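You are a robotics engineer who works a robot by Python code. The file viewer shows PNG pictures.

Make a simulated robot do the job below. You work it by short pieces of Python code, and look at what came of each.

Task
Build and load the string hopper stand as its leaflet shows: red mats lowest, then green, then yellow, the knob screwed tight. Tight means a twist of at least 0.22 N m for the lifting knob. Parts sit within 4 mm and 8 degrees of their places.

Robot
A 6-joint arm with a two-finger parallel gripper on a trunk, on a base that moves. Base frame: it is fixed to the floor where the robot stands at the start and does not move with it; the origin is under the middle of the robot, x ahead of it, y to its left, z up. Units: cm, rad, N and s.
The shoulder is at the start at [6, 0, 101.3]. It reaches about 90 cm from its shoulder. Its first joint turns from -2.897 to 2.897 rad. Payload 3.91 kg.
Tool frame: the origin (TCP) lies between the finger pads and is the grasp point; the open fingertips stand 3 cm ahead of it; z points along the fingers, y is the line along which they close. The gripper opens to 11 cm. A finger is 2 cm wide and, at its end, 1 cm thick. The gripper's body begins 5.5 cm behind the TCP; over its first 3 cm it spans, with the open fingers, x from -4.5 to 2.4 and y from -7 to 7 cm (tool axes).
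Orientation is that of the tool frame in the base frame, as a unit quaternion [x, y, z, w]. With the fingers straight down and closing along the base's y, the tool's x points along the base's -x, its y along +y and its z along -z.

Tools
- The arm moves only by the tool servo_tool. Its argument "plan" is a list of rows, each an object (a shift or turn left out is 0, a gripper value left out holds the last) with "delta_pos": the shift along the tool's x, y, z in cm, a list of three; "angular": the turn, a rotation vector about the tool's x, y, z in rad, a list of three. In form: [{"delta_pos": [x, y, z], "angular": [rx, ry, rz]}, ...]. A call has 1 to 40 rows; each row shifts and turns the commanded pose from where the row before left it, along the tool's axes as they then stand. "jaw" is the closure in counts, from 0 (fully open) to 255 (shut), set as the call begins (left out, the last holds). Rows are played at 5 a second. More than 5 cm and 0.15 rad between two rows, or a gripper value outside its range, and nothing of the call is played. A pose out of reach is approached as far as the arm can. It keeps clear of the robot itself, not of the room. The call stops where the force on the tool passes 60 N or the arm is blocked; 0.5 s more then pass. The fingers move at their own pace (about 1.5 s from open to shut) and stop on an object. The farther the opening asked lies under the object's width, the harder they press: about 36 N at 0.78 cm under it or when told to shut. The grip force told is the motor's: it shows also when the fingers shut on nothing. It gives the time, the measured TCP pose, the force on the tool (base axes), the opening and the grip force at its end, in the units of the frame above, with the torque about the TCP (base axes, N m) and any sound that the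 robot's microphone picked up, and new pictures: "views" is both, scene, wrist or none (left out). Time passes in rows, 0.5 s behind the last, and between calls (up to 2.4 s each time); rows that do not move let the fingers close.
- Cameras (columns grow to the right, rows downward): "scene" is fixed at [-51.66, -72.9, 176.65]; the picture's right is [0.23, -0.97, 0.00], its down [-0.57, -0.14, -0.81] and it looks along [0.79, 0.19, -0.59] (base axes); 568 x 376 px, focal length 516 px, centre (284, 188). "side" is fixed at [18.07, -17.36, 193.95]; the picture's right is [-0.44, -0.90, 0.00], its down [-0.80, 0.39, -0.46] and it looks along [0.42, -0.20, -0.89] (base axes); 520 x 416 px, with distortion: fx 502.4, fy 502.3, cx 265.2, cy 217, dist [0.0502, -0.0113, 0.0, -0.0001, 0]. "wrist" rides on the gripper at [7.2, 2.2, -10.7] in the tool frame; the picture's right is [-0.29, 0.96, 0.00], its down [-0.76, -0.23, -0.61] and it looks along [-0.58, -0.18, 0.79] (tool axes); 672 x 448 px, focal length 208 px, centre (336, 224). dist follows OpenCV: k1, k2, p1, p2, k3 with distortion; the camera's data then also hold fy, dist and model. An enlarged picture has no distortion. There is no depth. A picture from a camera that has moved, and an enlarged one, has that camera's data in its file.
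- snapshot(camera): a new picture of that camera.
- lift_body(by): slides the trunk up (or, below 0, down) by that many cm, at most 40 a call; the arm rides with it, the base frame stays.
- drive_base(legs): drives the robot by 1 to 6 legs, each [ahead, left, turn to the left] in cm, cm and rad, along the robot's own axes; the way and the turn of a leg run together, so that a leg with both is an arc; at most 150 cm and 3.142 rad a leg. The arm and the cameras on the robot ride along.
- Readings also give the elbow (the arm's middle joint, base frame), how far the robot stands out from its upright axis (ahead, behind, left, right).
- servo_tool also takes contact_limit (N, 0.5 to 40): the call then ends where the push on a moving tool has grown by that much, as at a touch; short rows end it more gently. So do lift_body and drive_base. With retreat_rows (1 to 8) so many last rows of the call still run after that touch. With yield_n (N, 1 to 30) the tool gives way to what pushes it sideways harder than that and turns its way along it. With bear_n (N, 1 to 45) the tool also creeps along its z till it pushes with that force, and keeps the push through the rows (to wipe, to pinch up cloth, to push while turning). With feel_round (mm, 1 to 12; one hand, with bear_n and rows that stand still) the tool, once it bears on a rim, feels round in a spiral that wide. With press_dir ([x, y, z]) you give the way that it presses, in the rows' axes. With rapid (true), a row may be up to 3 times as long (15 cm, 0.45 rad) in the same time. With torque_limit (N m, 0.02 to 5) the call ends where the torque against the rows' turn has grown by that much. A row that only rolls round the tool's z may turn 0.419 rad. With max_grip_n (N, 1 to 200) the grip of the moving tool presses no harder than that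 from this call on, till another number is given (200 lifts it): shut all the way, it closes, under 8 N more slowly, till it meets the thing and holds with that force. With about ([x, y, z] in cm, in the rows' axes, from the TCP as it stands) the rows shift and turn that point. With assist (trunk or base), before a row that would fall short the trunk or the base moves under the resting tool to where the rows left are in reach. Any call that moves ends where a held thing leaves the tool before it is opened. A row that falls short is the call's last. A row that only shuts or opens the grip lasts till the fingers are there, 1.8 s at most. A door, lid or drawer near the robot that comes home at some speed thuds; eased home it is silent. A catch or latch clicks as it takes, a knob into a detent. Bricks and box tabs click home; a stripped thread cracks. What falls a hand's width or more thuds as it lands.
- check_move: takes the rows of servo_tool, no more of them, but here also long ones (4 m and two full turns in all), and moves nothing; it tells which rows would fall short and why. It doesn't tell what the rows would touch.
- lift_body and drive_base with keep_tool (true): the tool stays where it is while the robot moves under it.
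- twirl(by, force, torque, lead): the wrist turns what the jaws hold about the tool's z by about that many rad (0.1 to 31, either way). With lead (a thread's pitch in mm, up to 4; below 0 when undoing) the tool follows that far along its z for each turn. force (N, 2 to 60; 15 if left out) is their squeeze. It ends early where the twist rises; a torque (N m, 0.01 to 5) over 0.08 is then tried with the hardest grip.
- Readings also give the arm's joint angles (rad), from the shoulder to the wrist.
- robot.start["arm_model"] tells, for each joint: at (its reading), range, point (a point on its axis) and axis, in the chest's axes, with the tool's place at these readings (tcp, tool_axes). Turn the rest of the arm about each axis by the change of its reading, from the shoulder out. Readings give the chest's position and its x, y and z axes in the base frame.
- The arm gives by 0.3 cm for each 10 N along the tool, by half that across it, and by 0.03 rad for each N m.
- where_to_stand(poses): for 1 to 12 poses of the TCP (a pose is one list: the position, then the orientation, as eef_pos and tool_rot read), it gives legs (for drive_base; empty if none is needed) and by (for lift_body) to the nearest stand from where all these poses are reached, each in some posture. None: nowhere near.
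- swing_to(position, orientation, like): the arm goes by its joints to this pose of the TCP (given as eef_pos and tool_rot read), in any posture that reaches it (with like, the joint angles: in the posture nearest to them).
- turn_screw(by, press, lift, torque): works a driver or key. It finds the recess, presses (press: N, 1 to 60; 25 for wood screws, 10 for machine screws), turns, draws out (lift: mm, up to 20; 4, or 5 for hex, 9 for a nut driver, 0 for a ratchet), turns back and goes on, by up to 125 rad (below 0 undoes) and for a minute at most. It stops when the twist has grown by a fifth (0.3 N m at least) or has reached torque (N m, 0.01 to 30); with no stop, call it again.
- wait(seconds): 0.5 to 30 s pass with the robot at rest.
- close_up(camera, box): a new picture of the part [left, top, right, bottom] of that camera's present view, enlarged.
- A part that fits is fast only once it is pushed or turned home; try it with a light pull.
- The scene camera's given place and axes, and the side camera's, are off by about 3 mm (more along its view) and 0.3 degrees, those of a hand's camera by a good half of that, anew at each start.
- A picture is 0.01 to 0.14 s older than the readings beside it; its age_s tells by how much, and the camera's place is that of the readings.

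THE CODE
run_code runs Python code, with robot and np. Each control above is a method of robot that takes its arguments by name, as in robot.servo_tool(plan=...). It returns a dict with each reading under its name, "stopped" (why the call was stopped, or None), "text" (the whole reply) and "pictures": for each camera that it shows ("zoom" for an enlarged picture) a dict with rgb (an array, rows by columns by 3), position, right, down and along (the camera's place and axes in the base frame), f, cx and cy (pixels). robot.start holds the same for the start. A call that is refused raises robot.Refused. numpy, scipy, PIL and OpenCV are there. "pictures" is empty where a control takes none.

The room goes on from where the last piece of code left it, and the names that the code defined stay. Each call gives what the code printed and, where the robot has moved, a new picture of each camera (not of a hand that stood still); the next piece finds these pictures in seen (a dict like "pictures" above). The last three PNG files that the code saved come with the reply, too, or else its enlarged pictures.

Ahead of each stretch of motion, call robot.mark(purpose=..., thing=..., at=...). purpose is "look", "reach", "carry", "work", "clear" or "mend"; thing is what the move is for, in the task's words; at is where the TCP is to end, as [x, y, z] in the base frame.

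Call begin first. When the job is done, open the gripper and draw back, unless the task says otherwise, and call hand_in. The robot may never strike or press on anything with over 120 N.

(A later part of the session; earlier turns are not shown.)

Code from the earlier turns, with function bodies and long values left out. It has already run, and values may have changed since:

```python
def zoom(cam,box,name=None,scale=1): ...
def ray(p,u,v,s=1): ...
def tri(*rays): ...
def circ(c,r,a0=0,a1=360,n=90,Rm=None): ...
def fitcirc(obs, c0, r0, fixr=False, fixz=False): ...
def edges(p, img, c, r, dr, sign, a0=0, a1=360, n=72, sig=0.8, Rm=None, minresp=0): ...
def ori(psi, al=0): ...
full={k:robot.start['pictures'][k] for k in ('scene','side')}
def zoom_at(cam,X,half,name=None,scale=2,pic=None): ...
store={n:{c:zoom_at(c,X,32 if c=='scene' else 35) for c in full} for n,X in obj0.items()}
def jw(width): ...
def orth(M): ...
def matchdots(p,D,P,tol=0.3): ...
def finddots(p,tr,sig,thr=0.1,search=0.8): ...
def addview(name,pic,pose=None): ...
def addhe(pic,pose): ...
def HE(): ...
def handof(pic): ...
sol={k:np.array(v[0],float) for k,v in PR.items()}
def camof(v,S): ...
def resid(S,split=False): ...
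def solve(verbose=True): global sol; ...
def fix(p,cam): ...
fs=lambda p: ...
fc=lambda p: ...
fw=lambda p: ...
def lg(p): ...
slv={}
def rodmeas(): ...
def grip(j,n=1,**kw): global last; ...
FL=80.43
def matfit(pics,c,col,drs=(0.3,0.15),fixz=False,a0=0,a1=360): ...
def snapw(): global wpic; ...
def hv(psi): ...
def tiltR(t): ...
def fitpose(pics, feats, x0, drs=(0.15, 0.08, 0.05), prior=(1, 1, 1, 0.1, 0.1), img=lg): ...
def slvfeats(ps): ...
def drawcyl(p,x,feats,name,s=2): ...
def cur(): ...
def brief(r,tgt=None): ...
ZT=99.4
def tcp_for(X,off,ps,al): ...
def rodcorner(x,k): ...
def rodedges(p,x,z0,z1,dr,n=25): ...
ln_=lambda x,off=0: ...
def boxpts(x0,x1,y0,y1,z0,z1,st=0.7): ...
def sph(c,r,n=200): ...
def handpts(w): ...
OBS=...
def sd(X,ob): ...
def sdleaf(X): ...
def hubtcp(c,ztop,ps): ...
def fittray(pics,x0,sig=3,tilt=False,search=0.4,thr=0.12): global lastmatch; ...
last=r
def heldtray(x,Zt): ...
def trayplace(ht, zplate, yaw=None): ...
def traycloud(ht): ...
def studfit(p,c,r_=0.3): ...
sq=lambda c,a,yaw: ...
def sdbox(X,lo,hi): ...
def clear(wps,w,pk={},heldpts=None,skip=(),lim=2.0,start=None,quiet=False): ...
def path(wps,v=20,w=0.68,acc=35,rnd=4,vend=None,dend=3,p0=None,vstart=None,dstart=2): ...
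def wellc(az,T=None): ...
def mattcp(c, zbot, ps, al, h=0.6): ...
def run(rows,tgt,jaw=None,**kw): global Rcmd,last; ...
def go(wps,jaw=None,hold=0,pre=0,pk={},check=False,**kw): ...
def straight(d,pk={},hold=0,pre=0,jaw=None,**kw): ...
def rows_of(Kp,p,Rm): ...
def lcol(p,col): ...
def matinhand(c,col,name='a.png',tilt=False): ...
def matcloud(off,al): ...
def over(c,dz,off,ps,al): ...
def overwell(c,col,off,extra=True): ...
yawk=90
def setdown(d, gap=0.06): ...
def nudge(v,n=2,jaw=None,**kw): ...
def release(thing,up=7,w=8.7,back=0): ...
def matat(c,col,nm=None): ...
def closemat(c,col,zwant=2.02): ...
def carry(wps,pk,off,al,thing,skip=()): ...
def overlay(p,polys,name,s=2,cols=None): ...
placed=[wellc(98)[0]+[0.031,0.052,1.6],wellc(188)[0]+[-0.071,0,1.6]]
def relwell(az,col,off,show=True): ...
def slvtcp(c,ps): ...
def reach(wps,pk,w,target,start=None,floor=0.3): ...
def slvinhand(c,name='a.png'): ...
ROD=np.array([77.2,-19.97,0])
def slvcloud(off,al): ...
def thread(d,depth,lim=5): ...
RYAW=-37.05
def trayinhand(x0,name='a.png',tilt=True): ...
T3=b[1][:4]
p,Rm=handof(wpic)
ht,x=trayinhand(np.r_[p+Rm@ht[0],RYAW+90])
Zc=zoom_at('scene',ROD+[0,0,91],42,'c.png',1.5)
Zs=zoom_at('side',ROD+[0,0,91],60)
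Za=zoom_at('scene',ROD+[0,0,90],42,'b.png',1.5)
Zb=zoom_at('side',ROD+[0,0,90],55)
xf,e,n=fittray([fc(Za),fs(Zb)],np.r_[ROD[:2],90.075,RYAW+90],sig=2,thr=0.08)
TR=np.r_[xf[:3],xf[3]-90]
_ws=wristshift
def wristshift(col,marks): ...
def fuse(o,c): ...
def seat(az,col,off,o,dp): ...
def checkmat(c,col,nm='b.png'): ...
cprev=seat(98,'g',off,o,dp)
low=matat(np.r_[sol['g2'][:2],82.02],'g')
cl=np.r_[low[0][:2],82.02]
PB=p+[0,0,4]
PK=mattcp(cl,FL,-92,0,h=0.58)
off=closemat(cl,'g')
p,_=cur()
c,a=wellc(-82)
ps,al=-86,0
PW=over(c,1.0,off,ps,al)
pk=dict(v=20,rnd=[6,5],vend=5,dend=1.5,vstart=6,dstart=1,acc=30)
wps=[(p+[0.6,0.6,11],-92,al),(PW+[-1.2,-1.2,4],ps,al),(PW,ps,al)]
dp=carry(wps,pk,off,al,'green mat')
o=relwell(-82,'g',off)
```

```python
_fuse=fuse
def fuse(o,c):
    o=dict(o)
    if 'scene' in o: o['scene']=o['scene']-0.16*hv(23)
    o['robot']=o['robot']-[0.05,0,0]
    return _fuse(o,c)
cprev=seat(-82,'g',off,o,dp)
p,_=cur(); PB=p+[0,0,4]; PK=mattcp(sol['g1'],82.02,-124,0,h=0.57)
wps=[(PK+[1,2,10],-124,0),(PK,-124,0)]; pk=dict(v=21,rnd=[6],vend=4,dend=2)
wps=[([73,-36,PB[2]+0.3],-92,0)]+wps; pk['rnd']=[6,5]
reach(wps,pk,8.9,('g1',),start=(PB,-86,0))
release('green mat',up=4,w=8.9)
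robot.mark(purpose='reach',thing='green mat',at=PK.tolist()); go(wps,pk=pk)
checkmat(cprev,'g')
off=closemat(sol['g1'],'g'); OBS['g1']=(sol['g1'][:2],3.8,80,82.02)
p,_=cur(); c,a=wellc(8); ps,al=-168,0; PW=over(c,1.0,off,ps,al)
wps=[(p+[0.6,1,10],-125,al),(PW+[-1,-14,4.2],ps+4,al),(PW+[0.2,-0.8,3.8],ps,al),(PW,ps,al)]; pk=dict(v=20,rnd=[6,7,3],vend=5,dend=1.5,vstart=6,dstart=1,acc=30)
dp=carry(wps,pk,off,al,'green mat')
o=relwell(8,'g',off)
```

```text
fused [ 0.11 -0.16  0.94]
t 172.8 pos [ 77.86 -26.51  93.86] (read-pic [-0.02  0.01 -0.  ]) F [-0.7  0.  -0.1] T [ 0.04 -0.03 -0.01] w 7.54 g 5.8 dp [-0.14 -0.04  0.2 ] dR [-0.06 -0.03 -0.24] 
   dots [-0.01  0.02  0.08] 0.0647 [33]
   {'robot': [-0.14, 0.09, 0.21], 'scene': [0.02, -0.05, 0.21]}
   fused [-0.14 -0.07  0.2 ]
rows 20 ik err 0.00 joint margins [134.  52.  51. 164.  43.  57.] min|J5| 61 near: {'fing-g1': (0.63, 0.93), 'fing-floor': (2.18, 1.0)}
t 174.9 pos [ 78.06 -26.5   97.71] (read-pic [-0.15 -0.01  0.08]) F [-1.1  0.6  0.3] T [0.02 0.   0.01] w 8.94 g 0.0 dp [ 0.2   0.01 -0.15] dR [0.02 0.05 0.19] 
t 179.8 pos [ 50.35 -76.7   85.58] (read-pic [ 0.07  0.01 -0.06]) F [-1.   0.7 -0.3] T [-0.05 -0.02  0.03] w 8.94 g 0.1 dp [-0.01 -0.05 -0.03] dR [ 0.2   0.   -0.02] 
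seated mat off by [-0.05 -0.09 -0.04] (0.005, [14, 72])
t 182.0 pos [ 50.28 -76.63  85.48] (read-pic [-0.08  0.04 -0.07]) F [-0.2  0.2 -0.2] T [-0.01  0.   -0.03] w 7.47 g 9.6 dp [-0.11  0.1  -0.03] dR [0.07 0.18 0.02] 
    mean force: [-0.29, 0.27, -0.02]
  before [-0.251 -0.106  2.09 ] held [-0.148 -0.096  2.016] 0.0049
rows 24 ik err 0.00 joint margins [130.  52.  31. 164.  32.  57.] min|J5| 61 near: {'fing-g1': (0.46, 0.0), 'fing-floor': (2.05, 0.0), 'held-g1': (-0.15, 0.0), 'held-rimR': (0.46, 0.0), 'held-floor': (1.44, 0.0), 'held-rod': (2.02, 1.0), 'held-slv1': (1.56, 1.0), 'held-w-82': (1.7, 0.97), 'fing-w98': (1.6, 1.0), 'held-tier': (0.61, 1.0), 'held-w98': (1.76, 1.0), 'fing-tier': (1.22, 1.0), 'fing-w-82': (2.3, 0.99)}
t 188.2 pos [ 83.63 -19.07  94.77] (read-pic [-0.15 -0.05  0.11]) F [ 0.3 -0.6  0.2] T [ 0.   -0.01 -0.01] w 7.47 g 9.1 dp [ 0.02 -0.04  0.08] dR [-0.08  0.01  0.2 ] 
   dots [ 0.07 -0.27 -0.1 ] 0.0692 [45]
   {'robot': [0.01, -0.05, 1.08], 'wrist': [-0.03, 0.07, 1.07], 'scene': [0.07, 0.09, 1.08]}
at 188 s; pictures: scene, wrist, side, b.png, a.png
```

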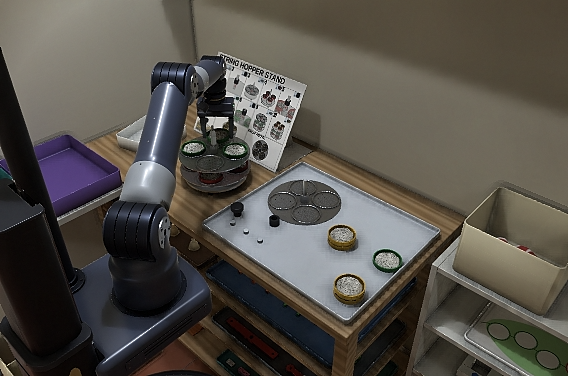

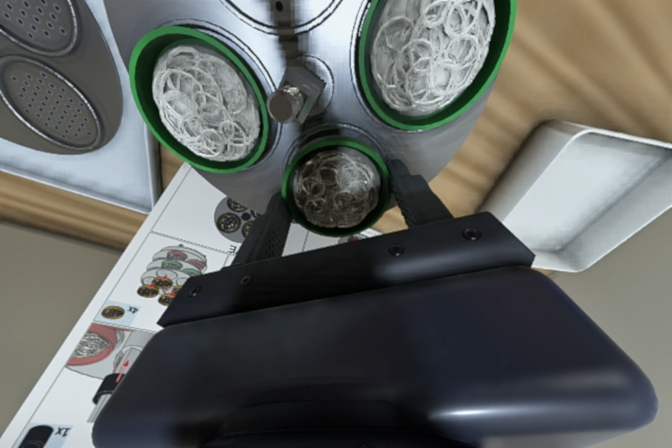

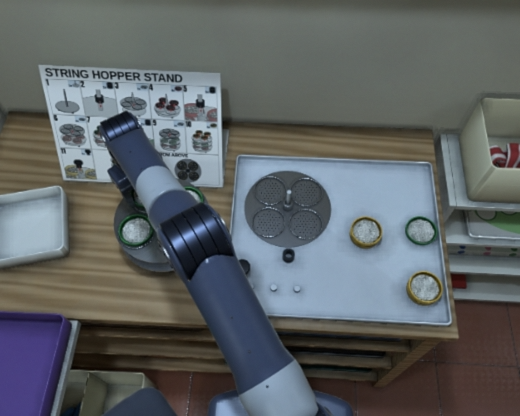

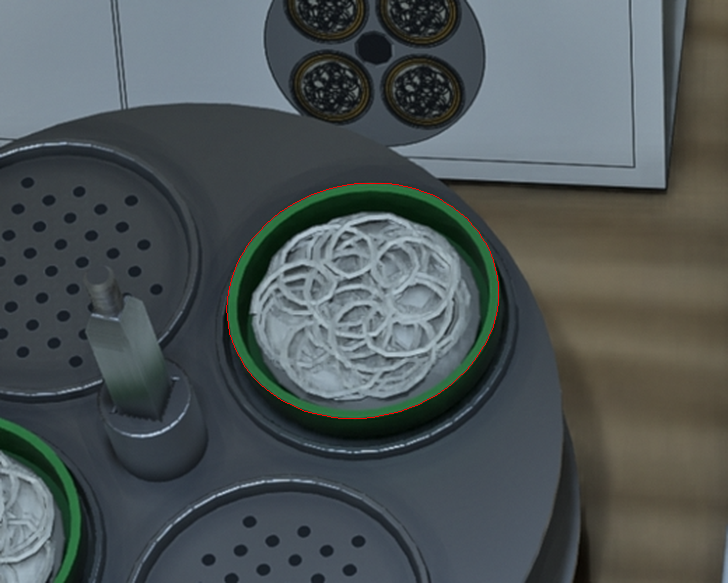

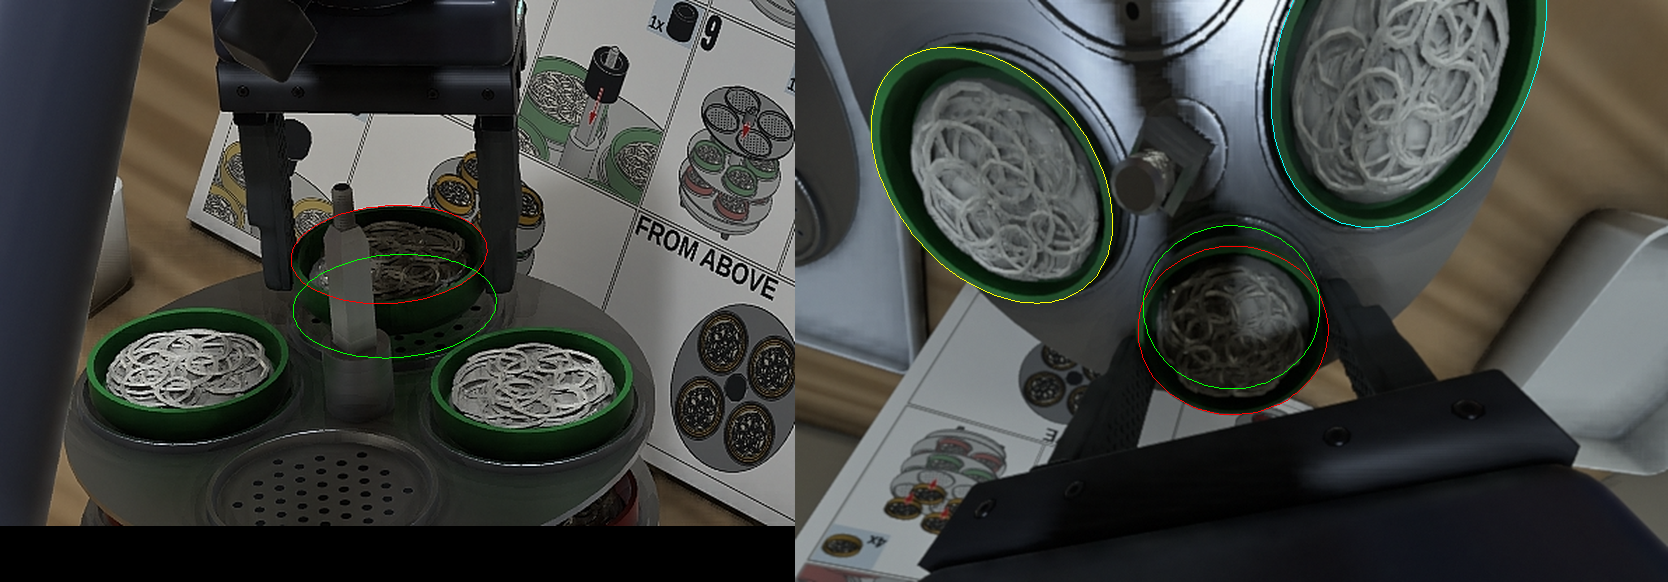

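```python
cprev=seat(8,'g',off,o,dp)
low=matat(np.r_[sol['g1'][:2],82.02],'g'); print(low); cl=np.r_[low[0][:2],82.02]; OBS['g1']=(cl[:2],3.8,80,82.02)
p,_=cur(); PB=p+[0,0,4]; PK=mattcp(cl,FL,-126,0,h=0.58)
wps=[([83,-33,PB[2]+0.3],-164,0),(PK+[0.6,1,10],-126,0),(PK,-126,0)]; pk=dict(v=21,rnd=[7,5],vend=4,dend=2)
reach(wps,pk,8.8,('g1',),start=(PB,-168,0))
release('green mat',up=4,w=8.8)
robot.mark(purpose='reach',thing='green mat',at=PK.tolist()); go(wps,pk=pk)
checkmat(cprev,'g')
off=closemat(cl,'g'); del OBS['g1']
p,_=cur(); c,a=wellc(188); ps,al=-172,0; PW=over(c,1.0,off,ps,al)
wps=[(p+[0.5,1,11],-127,al),(PW+[-2.5,-4,4.2],ps+1,al),(PW,ps,al)]; pk=dict(v=20,rnd=[6,4],vend=5,dend=1.5,vstart=6,dstart=1.5,acc=30)
wps=[(p+[0.5,1,11],-127,al),(PW+[-0.8,-1.2,4.2],ps,al),(PW,ps,al)]
dp=carry(wps,pk,off,al,'green mat')
o=relwell(188,'g',off)
```

```text
fused [-0.04  0.04  1.06]
t 189.3 pos [ 83.6  -19.09  93.85] (read-pic [-0.24  0.01 -0.08]) F [-0.2  0.3 -0.2] T [0.02 0.02 0.  ] w 7.47 g 8.6 dp [-0.07  0.03  0.05] dR [-0.07 -0.03  0.14] 
   dots [0.33 0.09 0.08] 0.0982 [60]
   {'robot': [-0.01, -0.07, 0.15], 'wrist': [-0.0, -0.03, 0.2], 'scene': [0.16, 0.05, 0.17]}
   fused [-0.02 -0.03  0.19]
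(array([ 50.352, -76.651,  82.02 ]), 0.007, [72, 72])
rows 23 ik err 0.00 joint margins [130.  51.  31. 164.  32.  59.] min|J5| 60 near: {'fing-g1': (0.59, 0.94), 'fing-floor': (0.6, 1.0), 'fing-rimR': (2.27, 1.0)}
t 191.1 pos [ 83.62 -19.09  97.84] (read-pic [0.03 0.03 0.03]) F [-1.   0.  -0.3] T [0.01 0.01 0.  ] w 8.84 g 0.1 dp [ 0.02  0.01 -0.01] dR [-0.1   0.06  0.15] 
t 196.7 pos [ 50.39 -76.52  83.93] (read-pic [-0.02  0.12  0.16]) F [-0.5 -0.2  0.1] T [-0.02 -0.02  0.01] w 8.84 g 0.0 dp [ 0.04  0.13 -0.1 ] dR [-0.03 -0.19 -0.21] 
seated mat off by [-0.03 -0.07 -0.03] (0.01, [59, 67])
t 198.7 pos [ 50.35 -76.58  83.93] (read-pic [-0.08  0.08  0.02]) F [-0.2 -1.1 -0.5] T [-0.02 -0.03  0.  ] w 7.54 g 6.1 dp [-0.08 -0.03 -0.02] dR [ 0.21 -0.03 -0.2 ] 
    mean force: [-0.16, 0.07, -0.09]
  before [-0.202 -0.106  1.999] held [-0.069 -0.101  1.939] 0.0051
rows 22 ik err 0.00 joint margins [130.  51.  52. 164.  48.  59.] min|J5| 58 near: {'fing-rimR': (2.4, 0.0), 'fing-floor': (0.5, 0.0), 'held-rimR': (0.26, 0.0), 'held-floor': (-0.04, 0.0), 'held-slv1': (1.51, 1.0), 'held-rod': (1.95, 1.0), 'held-tier': (0.61, 1.0), 'held-w-82': (1.75, 0.98), 'fing-tier': (1.14, 1.0), 'held-w98': (1.75, 1.0), 'fing-w-82': (2.16, 1.0), 'fing-w98': (2.16, 1.0)}
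t 204.4 pos [ 70.67 -20.82  94.65] (read-pic [-0.16  0.02  0.05]) F [-0.2 -0.3 -0.5] T [-0.01  0.04  0.01] w 7.54 g 6.6 dp [ 0.08 -0.07  0.04] dR [0.05 0.11 0.23] 
   dots [ 0.04 -0.2  -0.05] 0.0832 [27]
   {'robot': [0.07, -0.06, 1.04], 'scene': [0.18, 0.1, 1.04]}
at 204 s; pictures: scene, wrist, side, b.png, a.png
```

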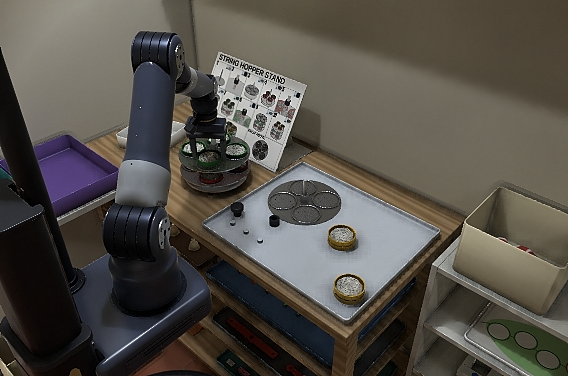

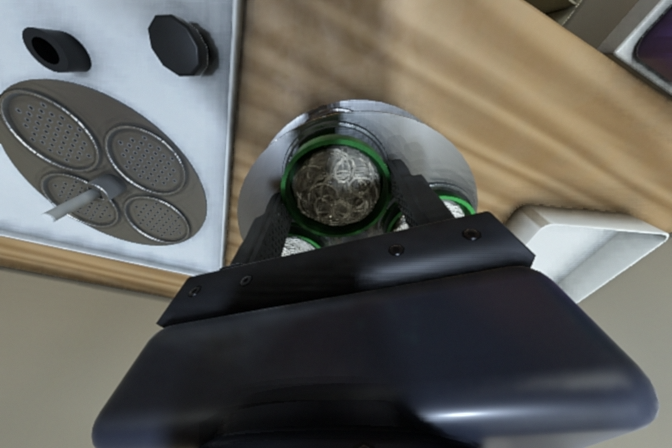

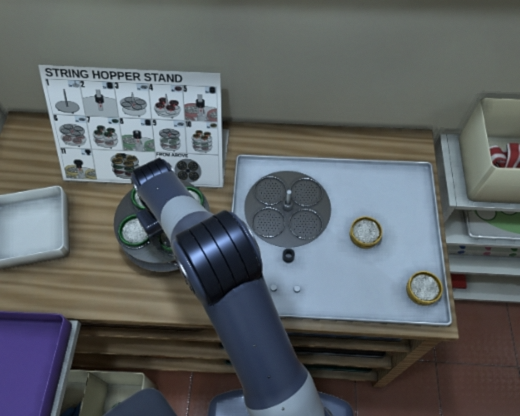

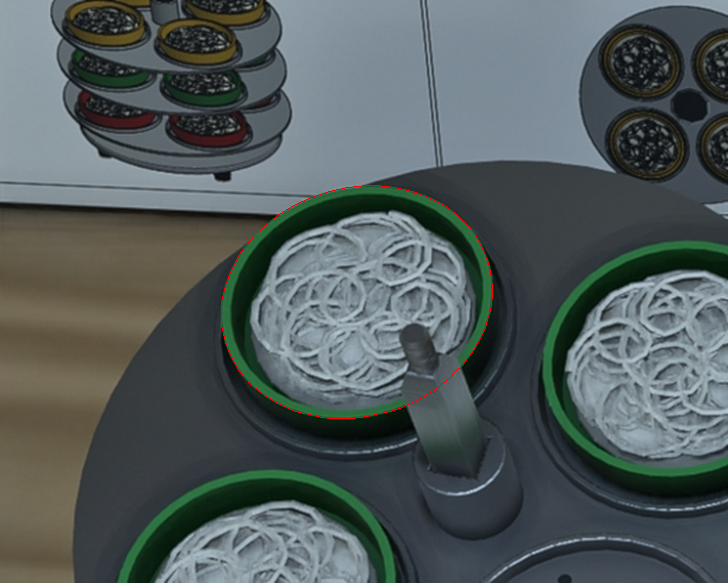

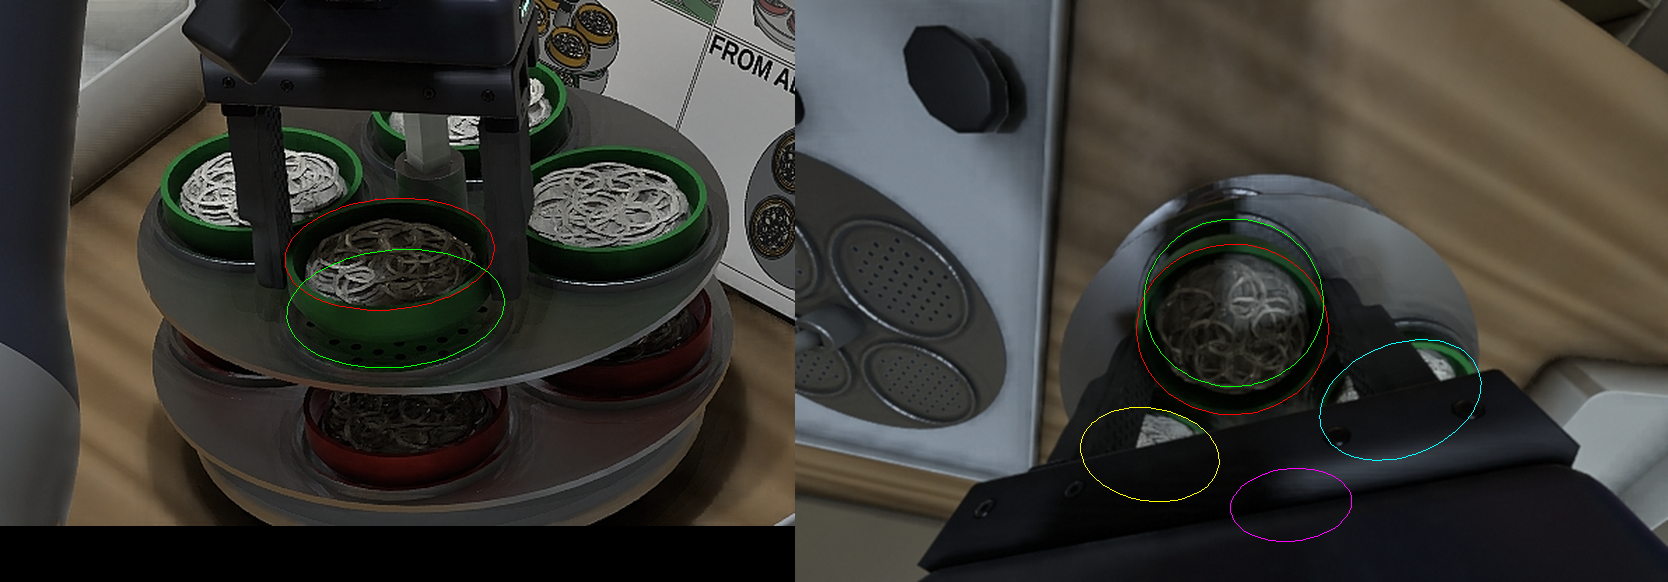

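```python
cprev=seat(188,'g',off,o,dp)
c=slv['sA']; Za=zoom_at('scene',c,32); ob=[(q,edges(q,lg(q),c,1.492,0.2,0)) for q in (fc(Za),fs(store['sA']['side']))]; x,e=fitcirc(ob,c,1.492); print(x,e); slv['sA']=np.r_[x[:2],82.63]
p,_=cur(); PB=p+[0,0,3.5]; ps=-195; PK=np.r_[slv['sA'][:2],FL+0.45+3.02]
wps=[([63,-34,PB[2]+0.3],-185,0),(PK+[0,0,6],ps,0),(PK,ps,0)]; pk=dict(v=18,rnd=[6,4],vend=3,dend=1.5)
reach(wps,pk,4.5,('sA',),start=(PB,-172,0)); clear(wps[:1],8.7,pk,start=(PB,-172,0))
release('green mat',up=3.5,w=8.7)
robot.mark(purpose='reach',thing='third spacer sleeve',at=PK.tolist()); go(wps,pk=pk,jaw=jw(4.5))
checkmat(cprev,'g')
def slvfeats(ps): return [(0,1.492,1,ps+135,ps+215),(0,0.9,0,ps-180,ps+180),(-2.2,1.492,1,ps-50,ps+35)]
print(slvinhand(slv['sA']))
```

```text
fused [0.   0.01 1.06]
t 205.5 pos [ 70.61 -20.86  93.63] (read-pic [-0.14  0.06  0.11]) F [ 0.   0.7 -0.6] T [0.   0.03 0.01] w 7.54 g 6.9 dp [-0.07 -0.01 -0.04] dR [0.06 0.18 0.27] 
   dots [ 0.27 -0.11 -0.15] 0.0794 [23]
   {'robot': [0.01, -0.1, 0.01], 'scene': [0.27, 0.08, 0.01]}
   fused [-0.01 -0.05  0.09]
[ 58.836 -43.975  82.634   1.492] 0.007545578038195444
rows 14 ik err 0.00 joint margins [130.  68.  58. 164.  52. 161.] min|J5| 37 near: {'fing-w188': (2.45, 0.0), 'fing-sA': (0.73, 1.0), 'fing-stack': (1.48, 0.97), 'fing-floor': (0.47, 1.0)}
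rows 9 ik err 0.00 joint margins [130.  75.  63. 164.  52. 166.] min|J5| 56 near: {}
t 207.3 pos [ 70.67 -20.89  97.17] (read-pic [-0.05  0.1   0.02]) F [-0.2 -0.3  0.4] T [ 0.    0.   -0.04] w 8.71 g 0.0 dp [ 0.06 -0.03  0.03] dR [ 0.05 -0.23 -0.26] 
t 211.1 pos [ 58.75 -43.89  83.83] (read-pic [-0.01  0.01  0.01]) F [0.8 0.9 0.8] T [ 0.02 -0.01 -0.02] w 4.53 g 0.1 dp [-0.09  0.09 -0.07] dR [0.02 0.16 0.21] 
seated mat off by [-0.07 -0.03 -0.02] (0.006, [61, 72])
(array([-0.055, -0.138,  1.157]), array([ 58.765, -44.038,  82.665,  -0.006,  -0.01 ]), 0.0068)
at 211 s; pictures: scene, wrist, side, b.png, a.png
```

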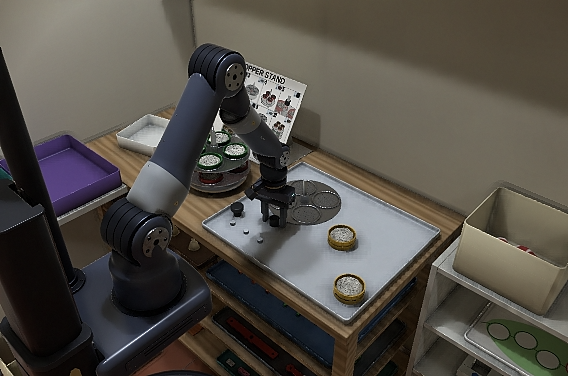

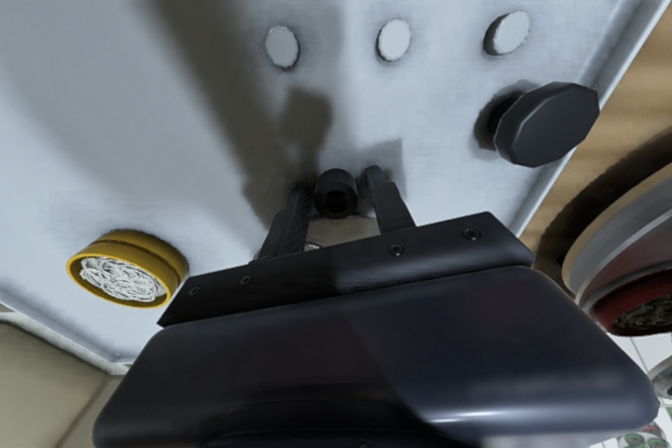

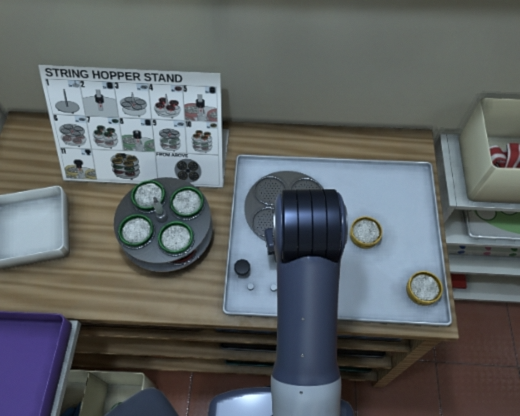

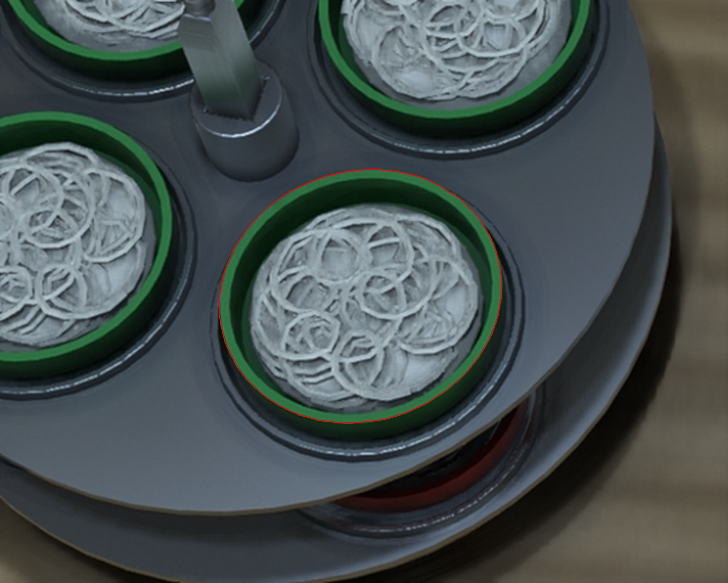

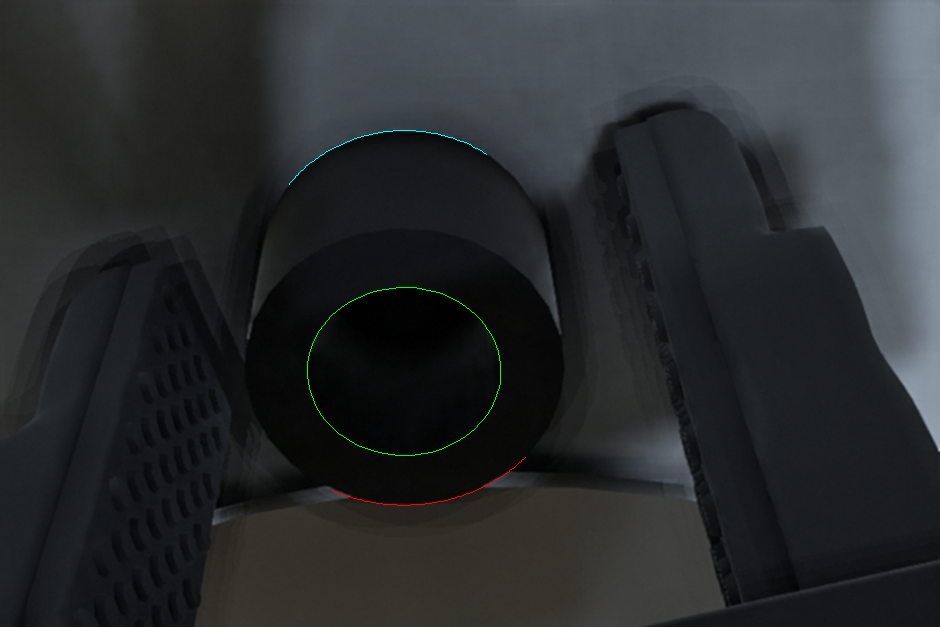

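```python
nudge(cur()[1]@np.array([-0.03,-0.08,0]),n=5,jaw=jw(2.7),max_grip_n=7.5)
off,x,e=slvinhand(slv['sA']); print(off,x,e); assert 2.8<last['grip_width']<3.02 and np.linalg.norm(off-[0,0,1.15])<0.4
zoff=cur()[0][2]-FL; print(zoff)
del OBS['sA']; ROD=np.array([77.21,-19.97,0])
p,_=cur(); ps=-162; P1=np.r_[ROD[:2],ZT+1.0+zoff]-ori(ps,0)@np.r_[off[:2],0]
wps=[(p+[1,1.5,13],-192,0),(P1+[-5,-7,1.2],ps-3,0),(P1,ps,0)]; pk=dict(v=18,rnd=[7,6],vend=5,dend=2,vstart=6,dstart=1.5)
res=clear(wps,3,pk,heldpts=slvcloud(off,0),lim=3); assert min(v[0] for k,v in res.items() if k[1]=='rod')>0.9
robot.mark(purpose='carry',thing='third spacer sleeve',at=P1.tolist()); go(wps,pk=pk,hold=1)
p,Rm=handof(wpic); off2,x,e=slvinhand(p+Rm@off); print(off2,x,e)
sh,Zw=_ws('g',[m for m in placed if m[2]>90]); print('frame shift',sh)
Zc=zoom_at('scene',ROD+[0,0,100],32); Zs=zoom_at('side',ROD+[0,0,98],35)
Rt=tiltR(x[3:]); top=cur()[0]+cur()[1]@off2; print('by robot',top-ROD,'by wrist',x[:3]-(0 if sh is None else sh)-ROD)
overlay(fc(Zc),[circ(ROD+[0,0,ZT],.3),circ(top,1.5),circ(top-[0,0,2.2],1.5)],'b.png',2.5)
overlay(fw(Zw),[circ(m+(0 if sh is None else sh),3.8) for m in placed if m[2]>90],'c.png',1.5)
```

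```text
t 213.3 pos [ 58.73 -44.    83.87] (read-pic [0.03 0.18 0.04]) F [-0.1  1.2  0.2] T [ 0.01 -0.01  0.01] w 2.93 g 5.1 dp [-0.02 -0.03  0.04] dR [-0.31 -0.04  0.21] 
    mean force: [0.27, -0.18, -0.01]
[-0.018 -0.073  1.134] [ 58.719 -44.167  82.718  -0.011  -0.014] 0.0074
3.440801424517815
rows 16 ik err 0.00 joint margins [130.  69.  50. 164.  36. 157.] min|J5| 37 near: {'fing-stack': (1.56, 0.03), 'fing-floor': (0.44, 0.0), 'held-stack': (1.31, 0.04), 'held-floor': (0.11, 0.0), 'fing-rod': (1.55, 1.0), 'held-rod': (1.19, 0.96)}
t 217.0 pos [ 77.35 -20.03 103.78] (read-pic [0.01 0.   0.07]) F [-0.3  0.1  0.1] T [0.02 0.02 0.03] w 2.93 g 5.5 dp [ 0.18 -0.12 -0.06] dR [ 0.31  0.1  -0.13] 
[ 0.024 -0.065  1.079] [ 77.345 -20.094 102.671  -0.021  -0.008] 0.0079
frame shift None
by robot [  0.14   -0.124 102.706] by wrist [  0.135  -0.124 102.671]
at 217 s; pictures: scene, wrist, side, a.png, b.png, c.png
```

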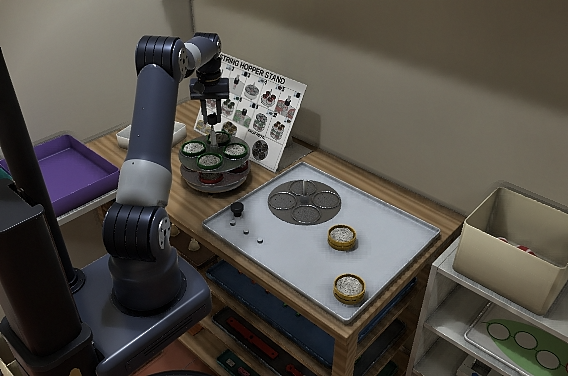

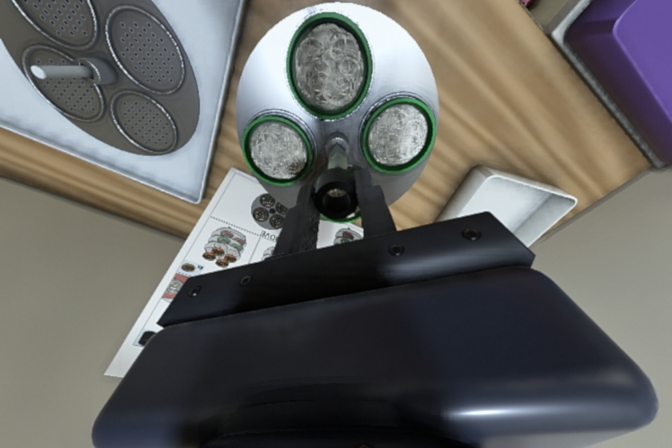

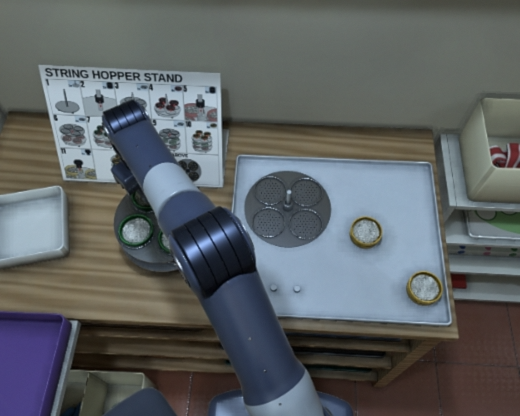

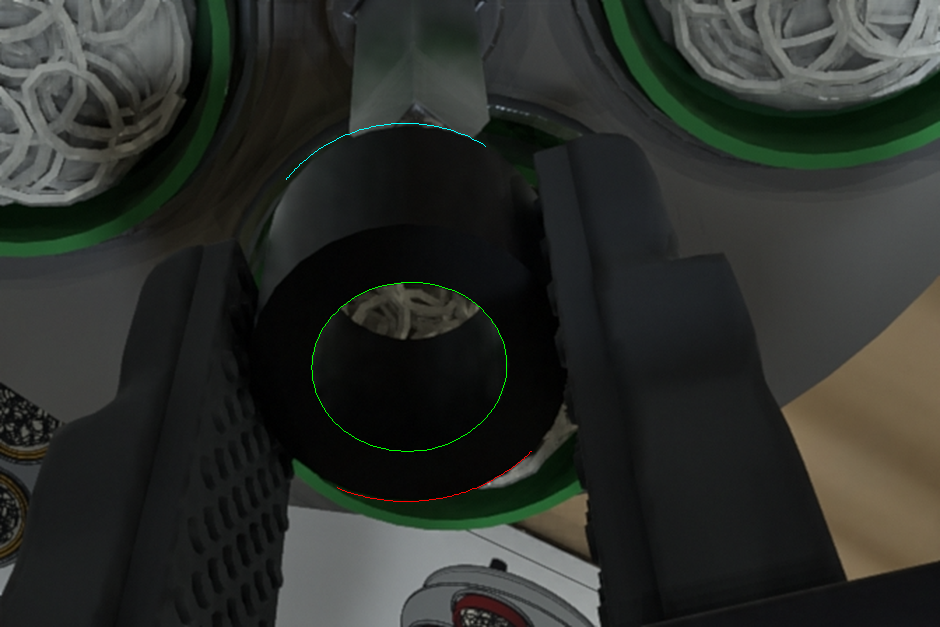

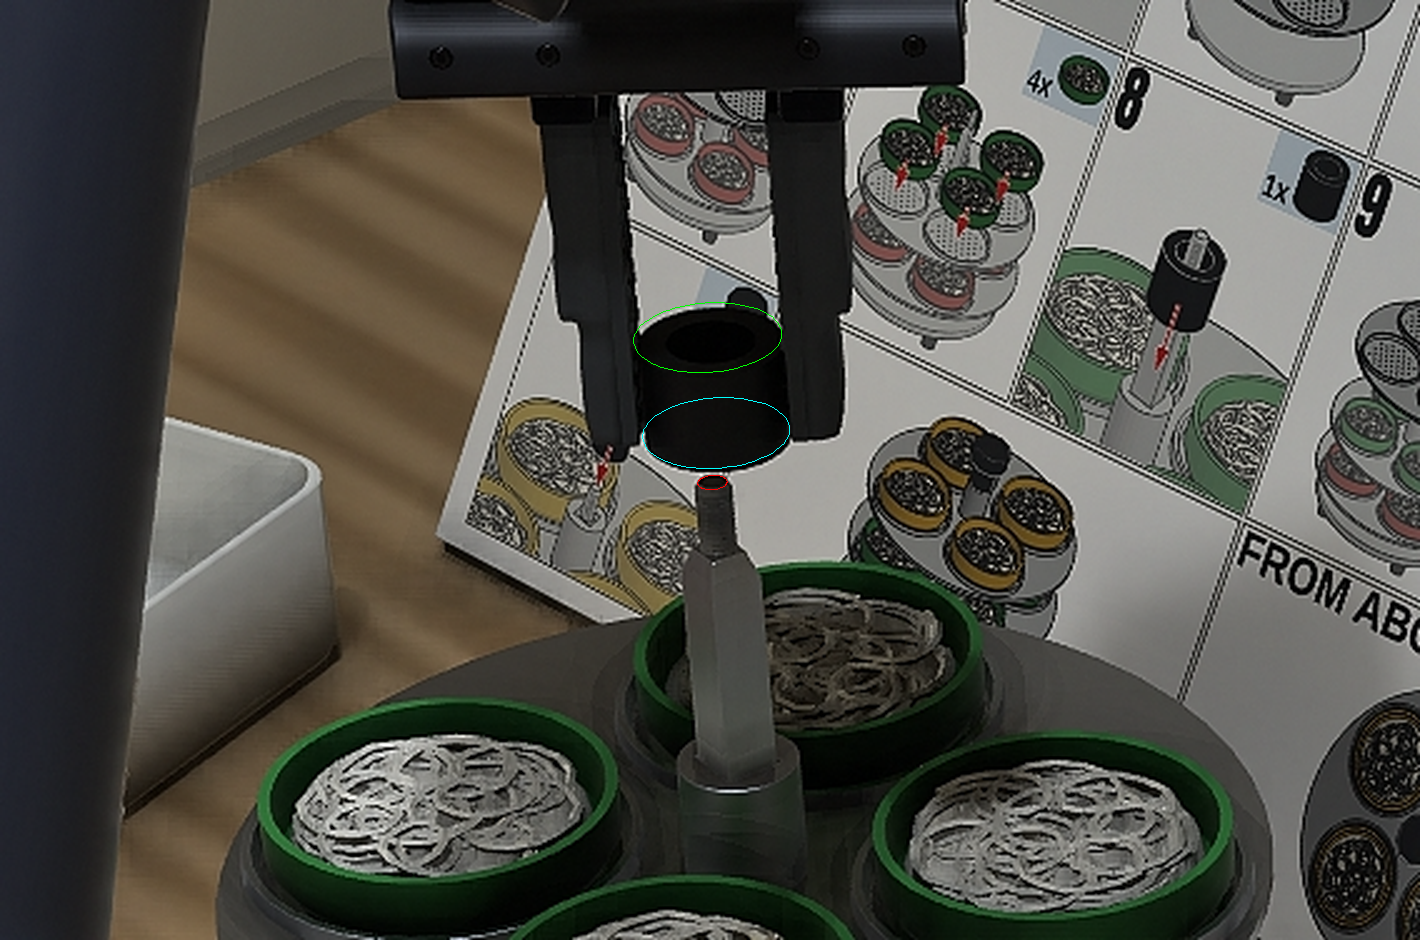

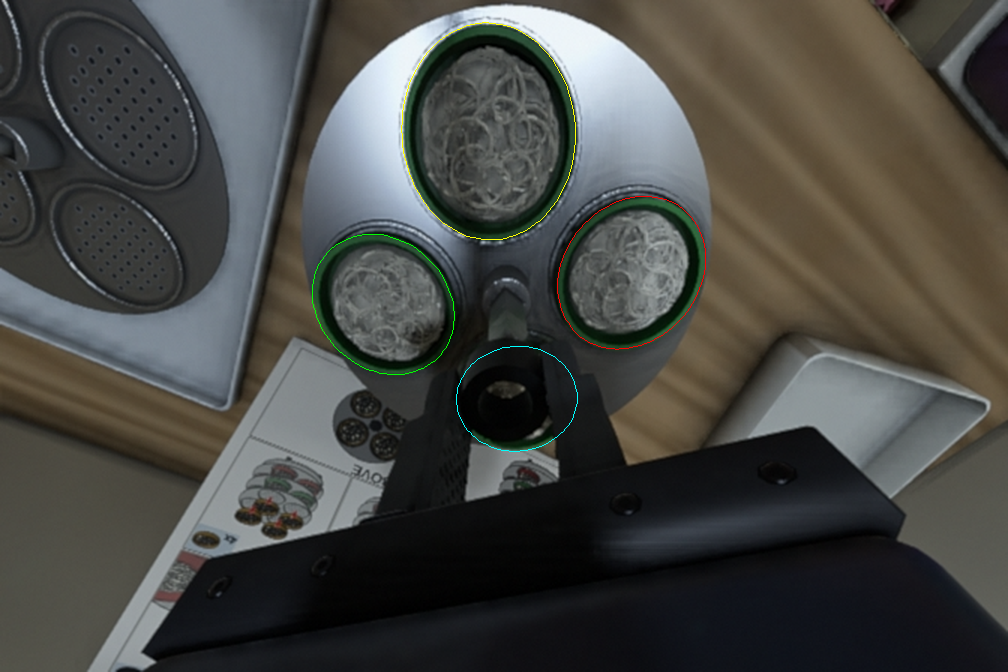

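```python
robot.mark(purpose='carry',thing='third spacer sleeve',at=[77.2,-19.9,96.3])
r=thread([-0.14,0.14],4.5)
Zc=zoom_at('scene',ROD+[0,0,97],32,'b.png',1.5); Z=zoom('wrist',[280,150,410,237],'a.png',1.2)
```

```text
t 220.0 pos [ 77.16 -19.9   99.38] (read-pic [ 0.01 -0.13  0.06]) F [-0.2 -0.8  0.6] T [ 0.03  0.01 -0.02] w 2.91 g 4.6 dp [-0.06 -0.    0.09] dR [ 0.36  0.07 -0.1 ]
at 220 s; pictures: scene, wrist, side, b.png, a.png
```

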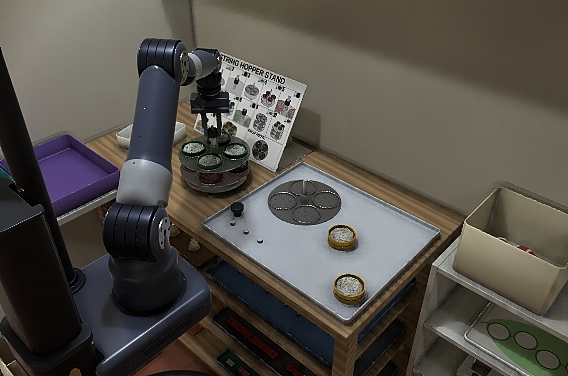

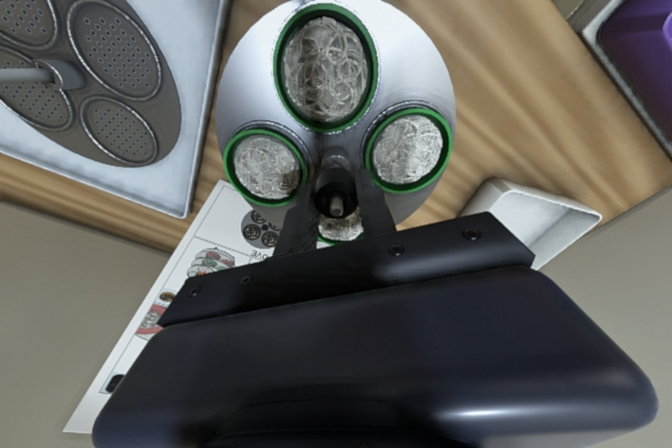

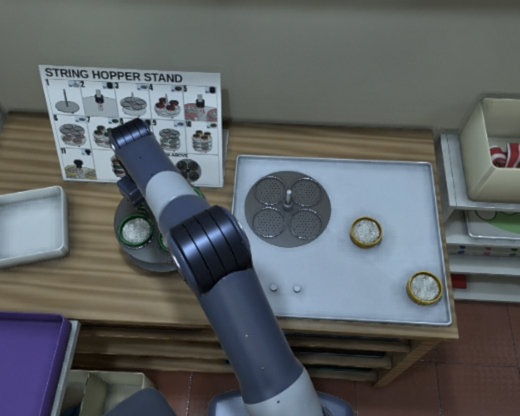

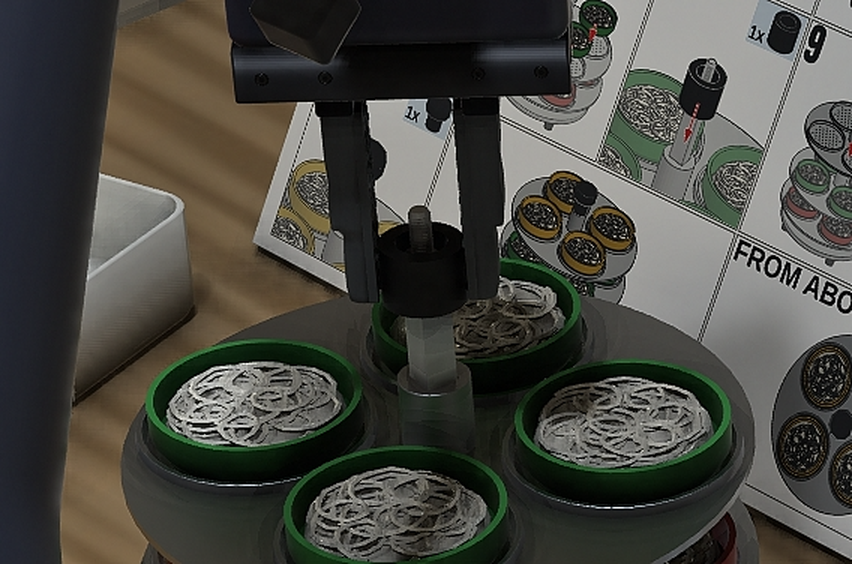

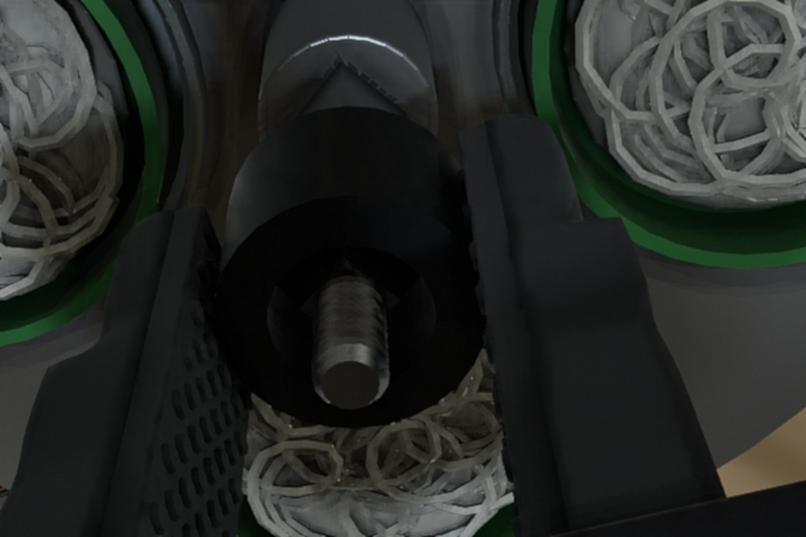

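```python
print('peg top',tri(ray(fc(store['hub']['scene']),0,0),ray(fc(store['hub']['scene']),1,1))[1] if False else '')
Zq=zoom_at('scene',np.r_[T3[:2],86],32); q=fc(Zq); overlay(q,[circ(np.r_[T3[:2],88.3],.55),circ(np.r_[T3[:2],83.44],1.3)],'c.png',1.5)
p,_=cur(); straight(np.array([0.0,-0.02,TR[2]+2.7+zoff+0.06-p[2]]),pk=dict(v=4,acc=12,vend=2.5,dend=0.7))
assert not last['stopped'] and last['grip_width']>2.8
OBS['slv3']=(ROD[:2],1.5,82,TR[2]+4.9)
p,_=cur(); PB=p+[0,0,3.5]+4*hv(-162); psT=T3[3]-90; PT=np.r_[T3[:2],T3[2]+0.68+3.02]
wps=[([70,-32,PB[2]+0.3],-150,0),(PT+[0,0,11.5],psT,0),(PT,psT,0)]; pk=dict(v=18,rnd=[5,3.5],vend=3,dend=1.5)
reach(wps,pk,4.4,('hub','stack'),start=(PB,-162,0),floor=0.25); clear([(PB,-162,0)],4.4,dict(v=14))
robot.mark(purpose='clear',thing='third spacer sleeve',at=PB.tolist())
go([(PB,-162,0)],jaw=jw(4.4),pre=2,pk=dict(v=14))
zoom_at('scene',ROD+[0,0,95],32,'b.png',1.5)
```

```text
peg top 
t 221.7 pos [ 77.17 -20.05  96.22] (read-pic [-0.09 -0.01 -0.15]) F [-0.1 -0.4 -0.7] T [-0.03  0.02 -0.02] w 2.91 g 5.4 dp [ 0.01 -0.13 -0.06] dR [ 0.25  0.07 -0.14] 
rows 16 ik err 0.00 joint margins [131.  55.  57. 164.  46.  85.] min|J5| 56 near: {'fing-pin': (1.59, 0.67), 'fing-hub': (0.9, 1.0), 'fing-stack': (0.29, 1.0), 'fing-floor': (1.01, 1.0), 'body-pin': (1.64, 1.0)}
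rows 4 ik err 0.00 joint margins [130.  65.  55. 164.  46. 158.] min|J5| 69 near: {'fing-rod': (1.29, 0.26), 'fing-slv1': (0.95, 0.0), 'fing-w98': (1.54, 0.0), 'fing-w-82': (1.54, 0.0), 'fing-slv3': (0.64, 0.0)}
t 223.5 pos [ 73.34 -21.07  99.79] (read-pic [-0.1   0.14  0.08]) F [0.1 0.6 0.1] T [ 0.01 -0.02  0.  ] w 4.40 g 0.0 dp [-0.02  0.21  0.07] dR [-0.22 -0.01 -0.13]
at 224 s; pictures: scene, wrist, side, c.png, b.png
```

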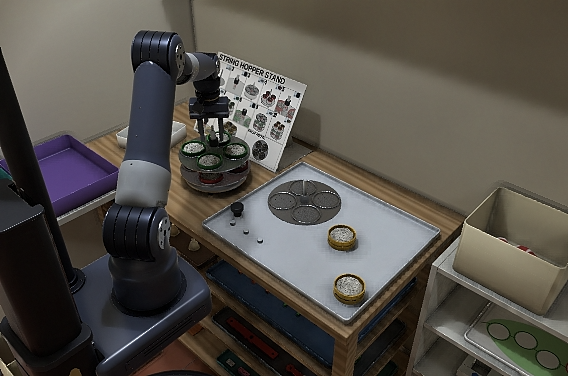

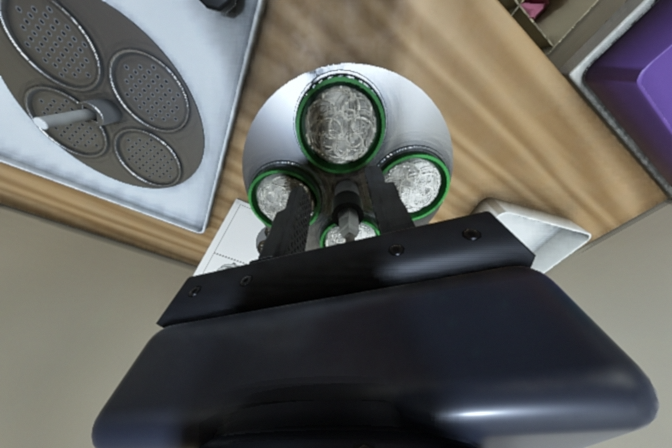

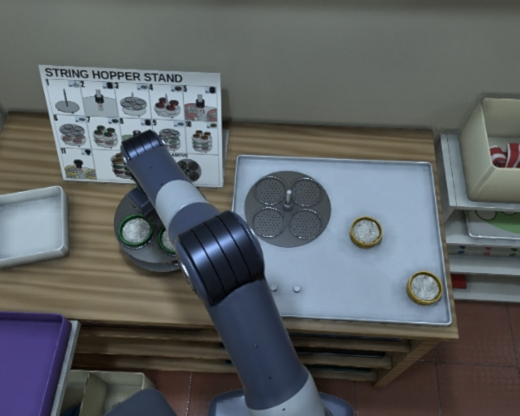

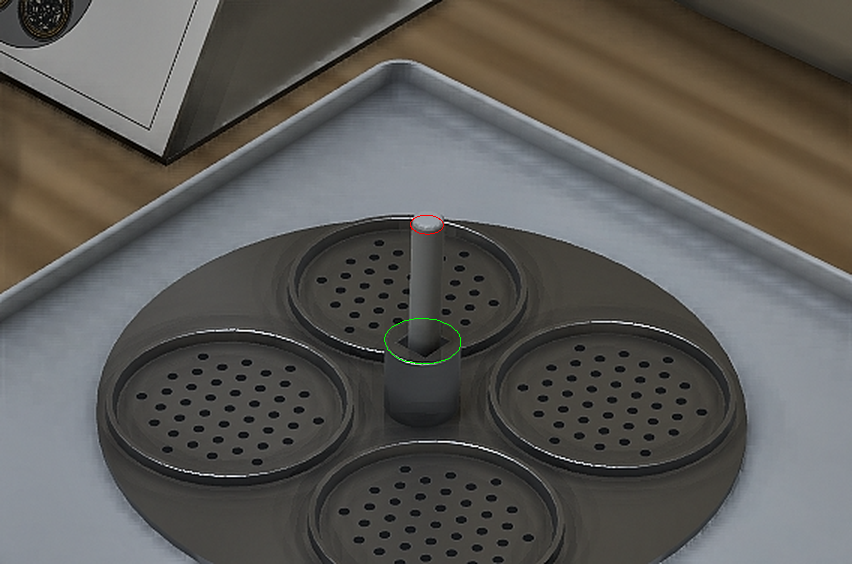

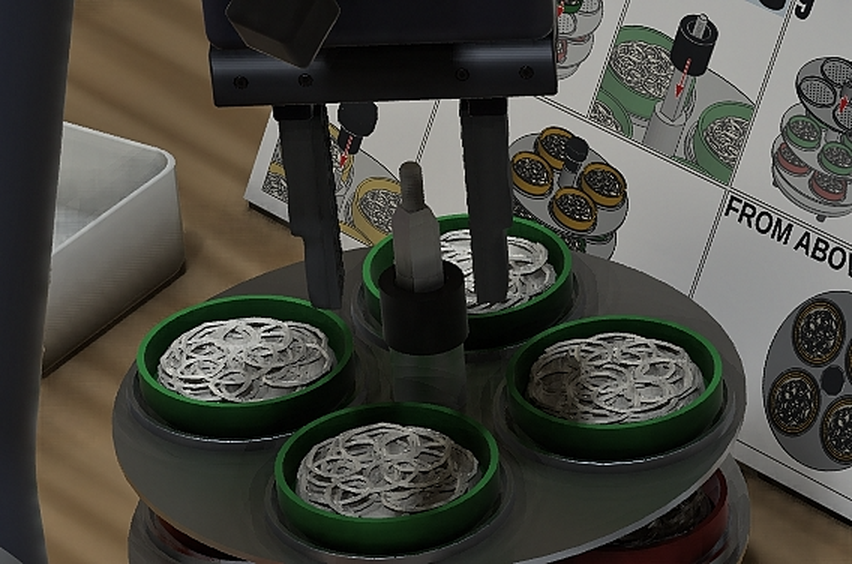

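```python
reach(wps,pk,4.4,('hub','stack'),floor=0.25)
robot.mark(purpose='reach',thing='third tray',at=PT.tolist()); go(wps,pk=pk)
def trayinhand(x0,name='a.png',tilt=True):
    Zt=zoom('wrist',[150,0,522,248],name,1.3); x,e,n=fittray([fw(Zt)],x0,tilt=tilt); h=heldtray(x,Zt); print('  tray',x,e,n,'hub top in tool',h[0]+2.7*h[1][:,2]); assert e<0.015 and n[0]>40; return h,x
ht,x=trayinhand(T3)
```

```text
rows 16 ik err 0.00 joint margins [131.  55.  57. 164.  46.  85.] min|J5| 56 near: {'fing-pin': (1.6, 1.0), 'fing-hub': (0.9, 1.0), 'fing-stack': (0.29, 1.0), 'fing-floor': (1.01, 1.0), 'body-pin': (1.64, 1.0)}
t 227.0 pos [ 71.43 -50.38  84.47] (read-pic [-0.02  0.06 -0.01]) F [-0.5 -0.5  0.3] T [ 0.03  0.   -0.04] w 4.40 g 0.1 dp [ 0.16 -0.16  0.03] dR [ 0.05  0.06 -0.15] 
  tray [ 71.362 -50.188  80.703 -29.012  -0.001   0.002] 0.0061 [120] hub top in tool [-0.154  0.171  1.074]
at 227 s; pictures: scene, wrist, side, a.png
```

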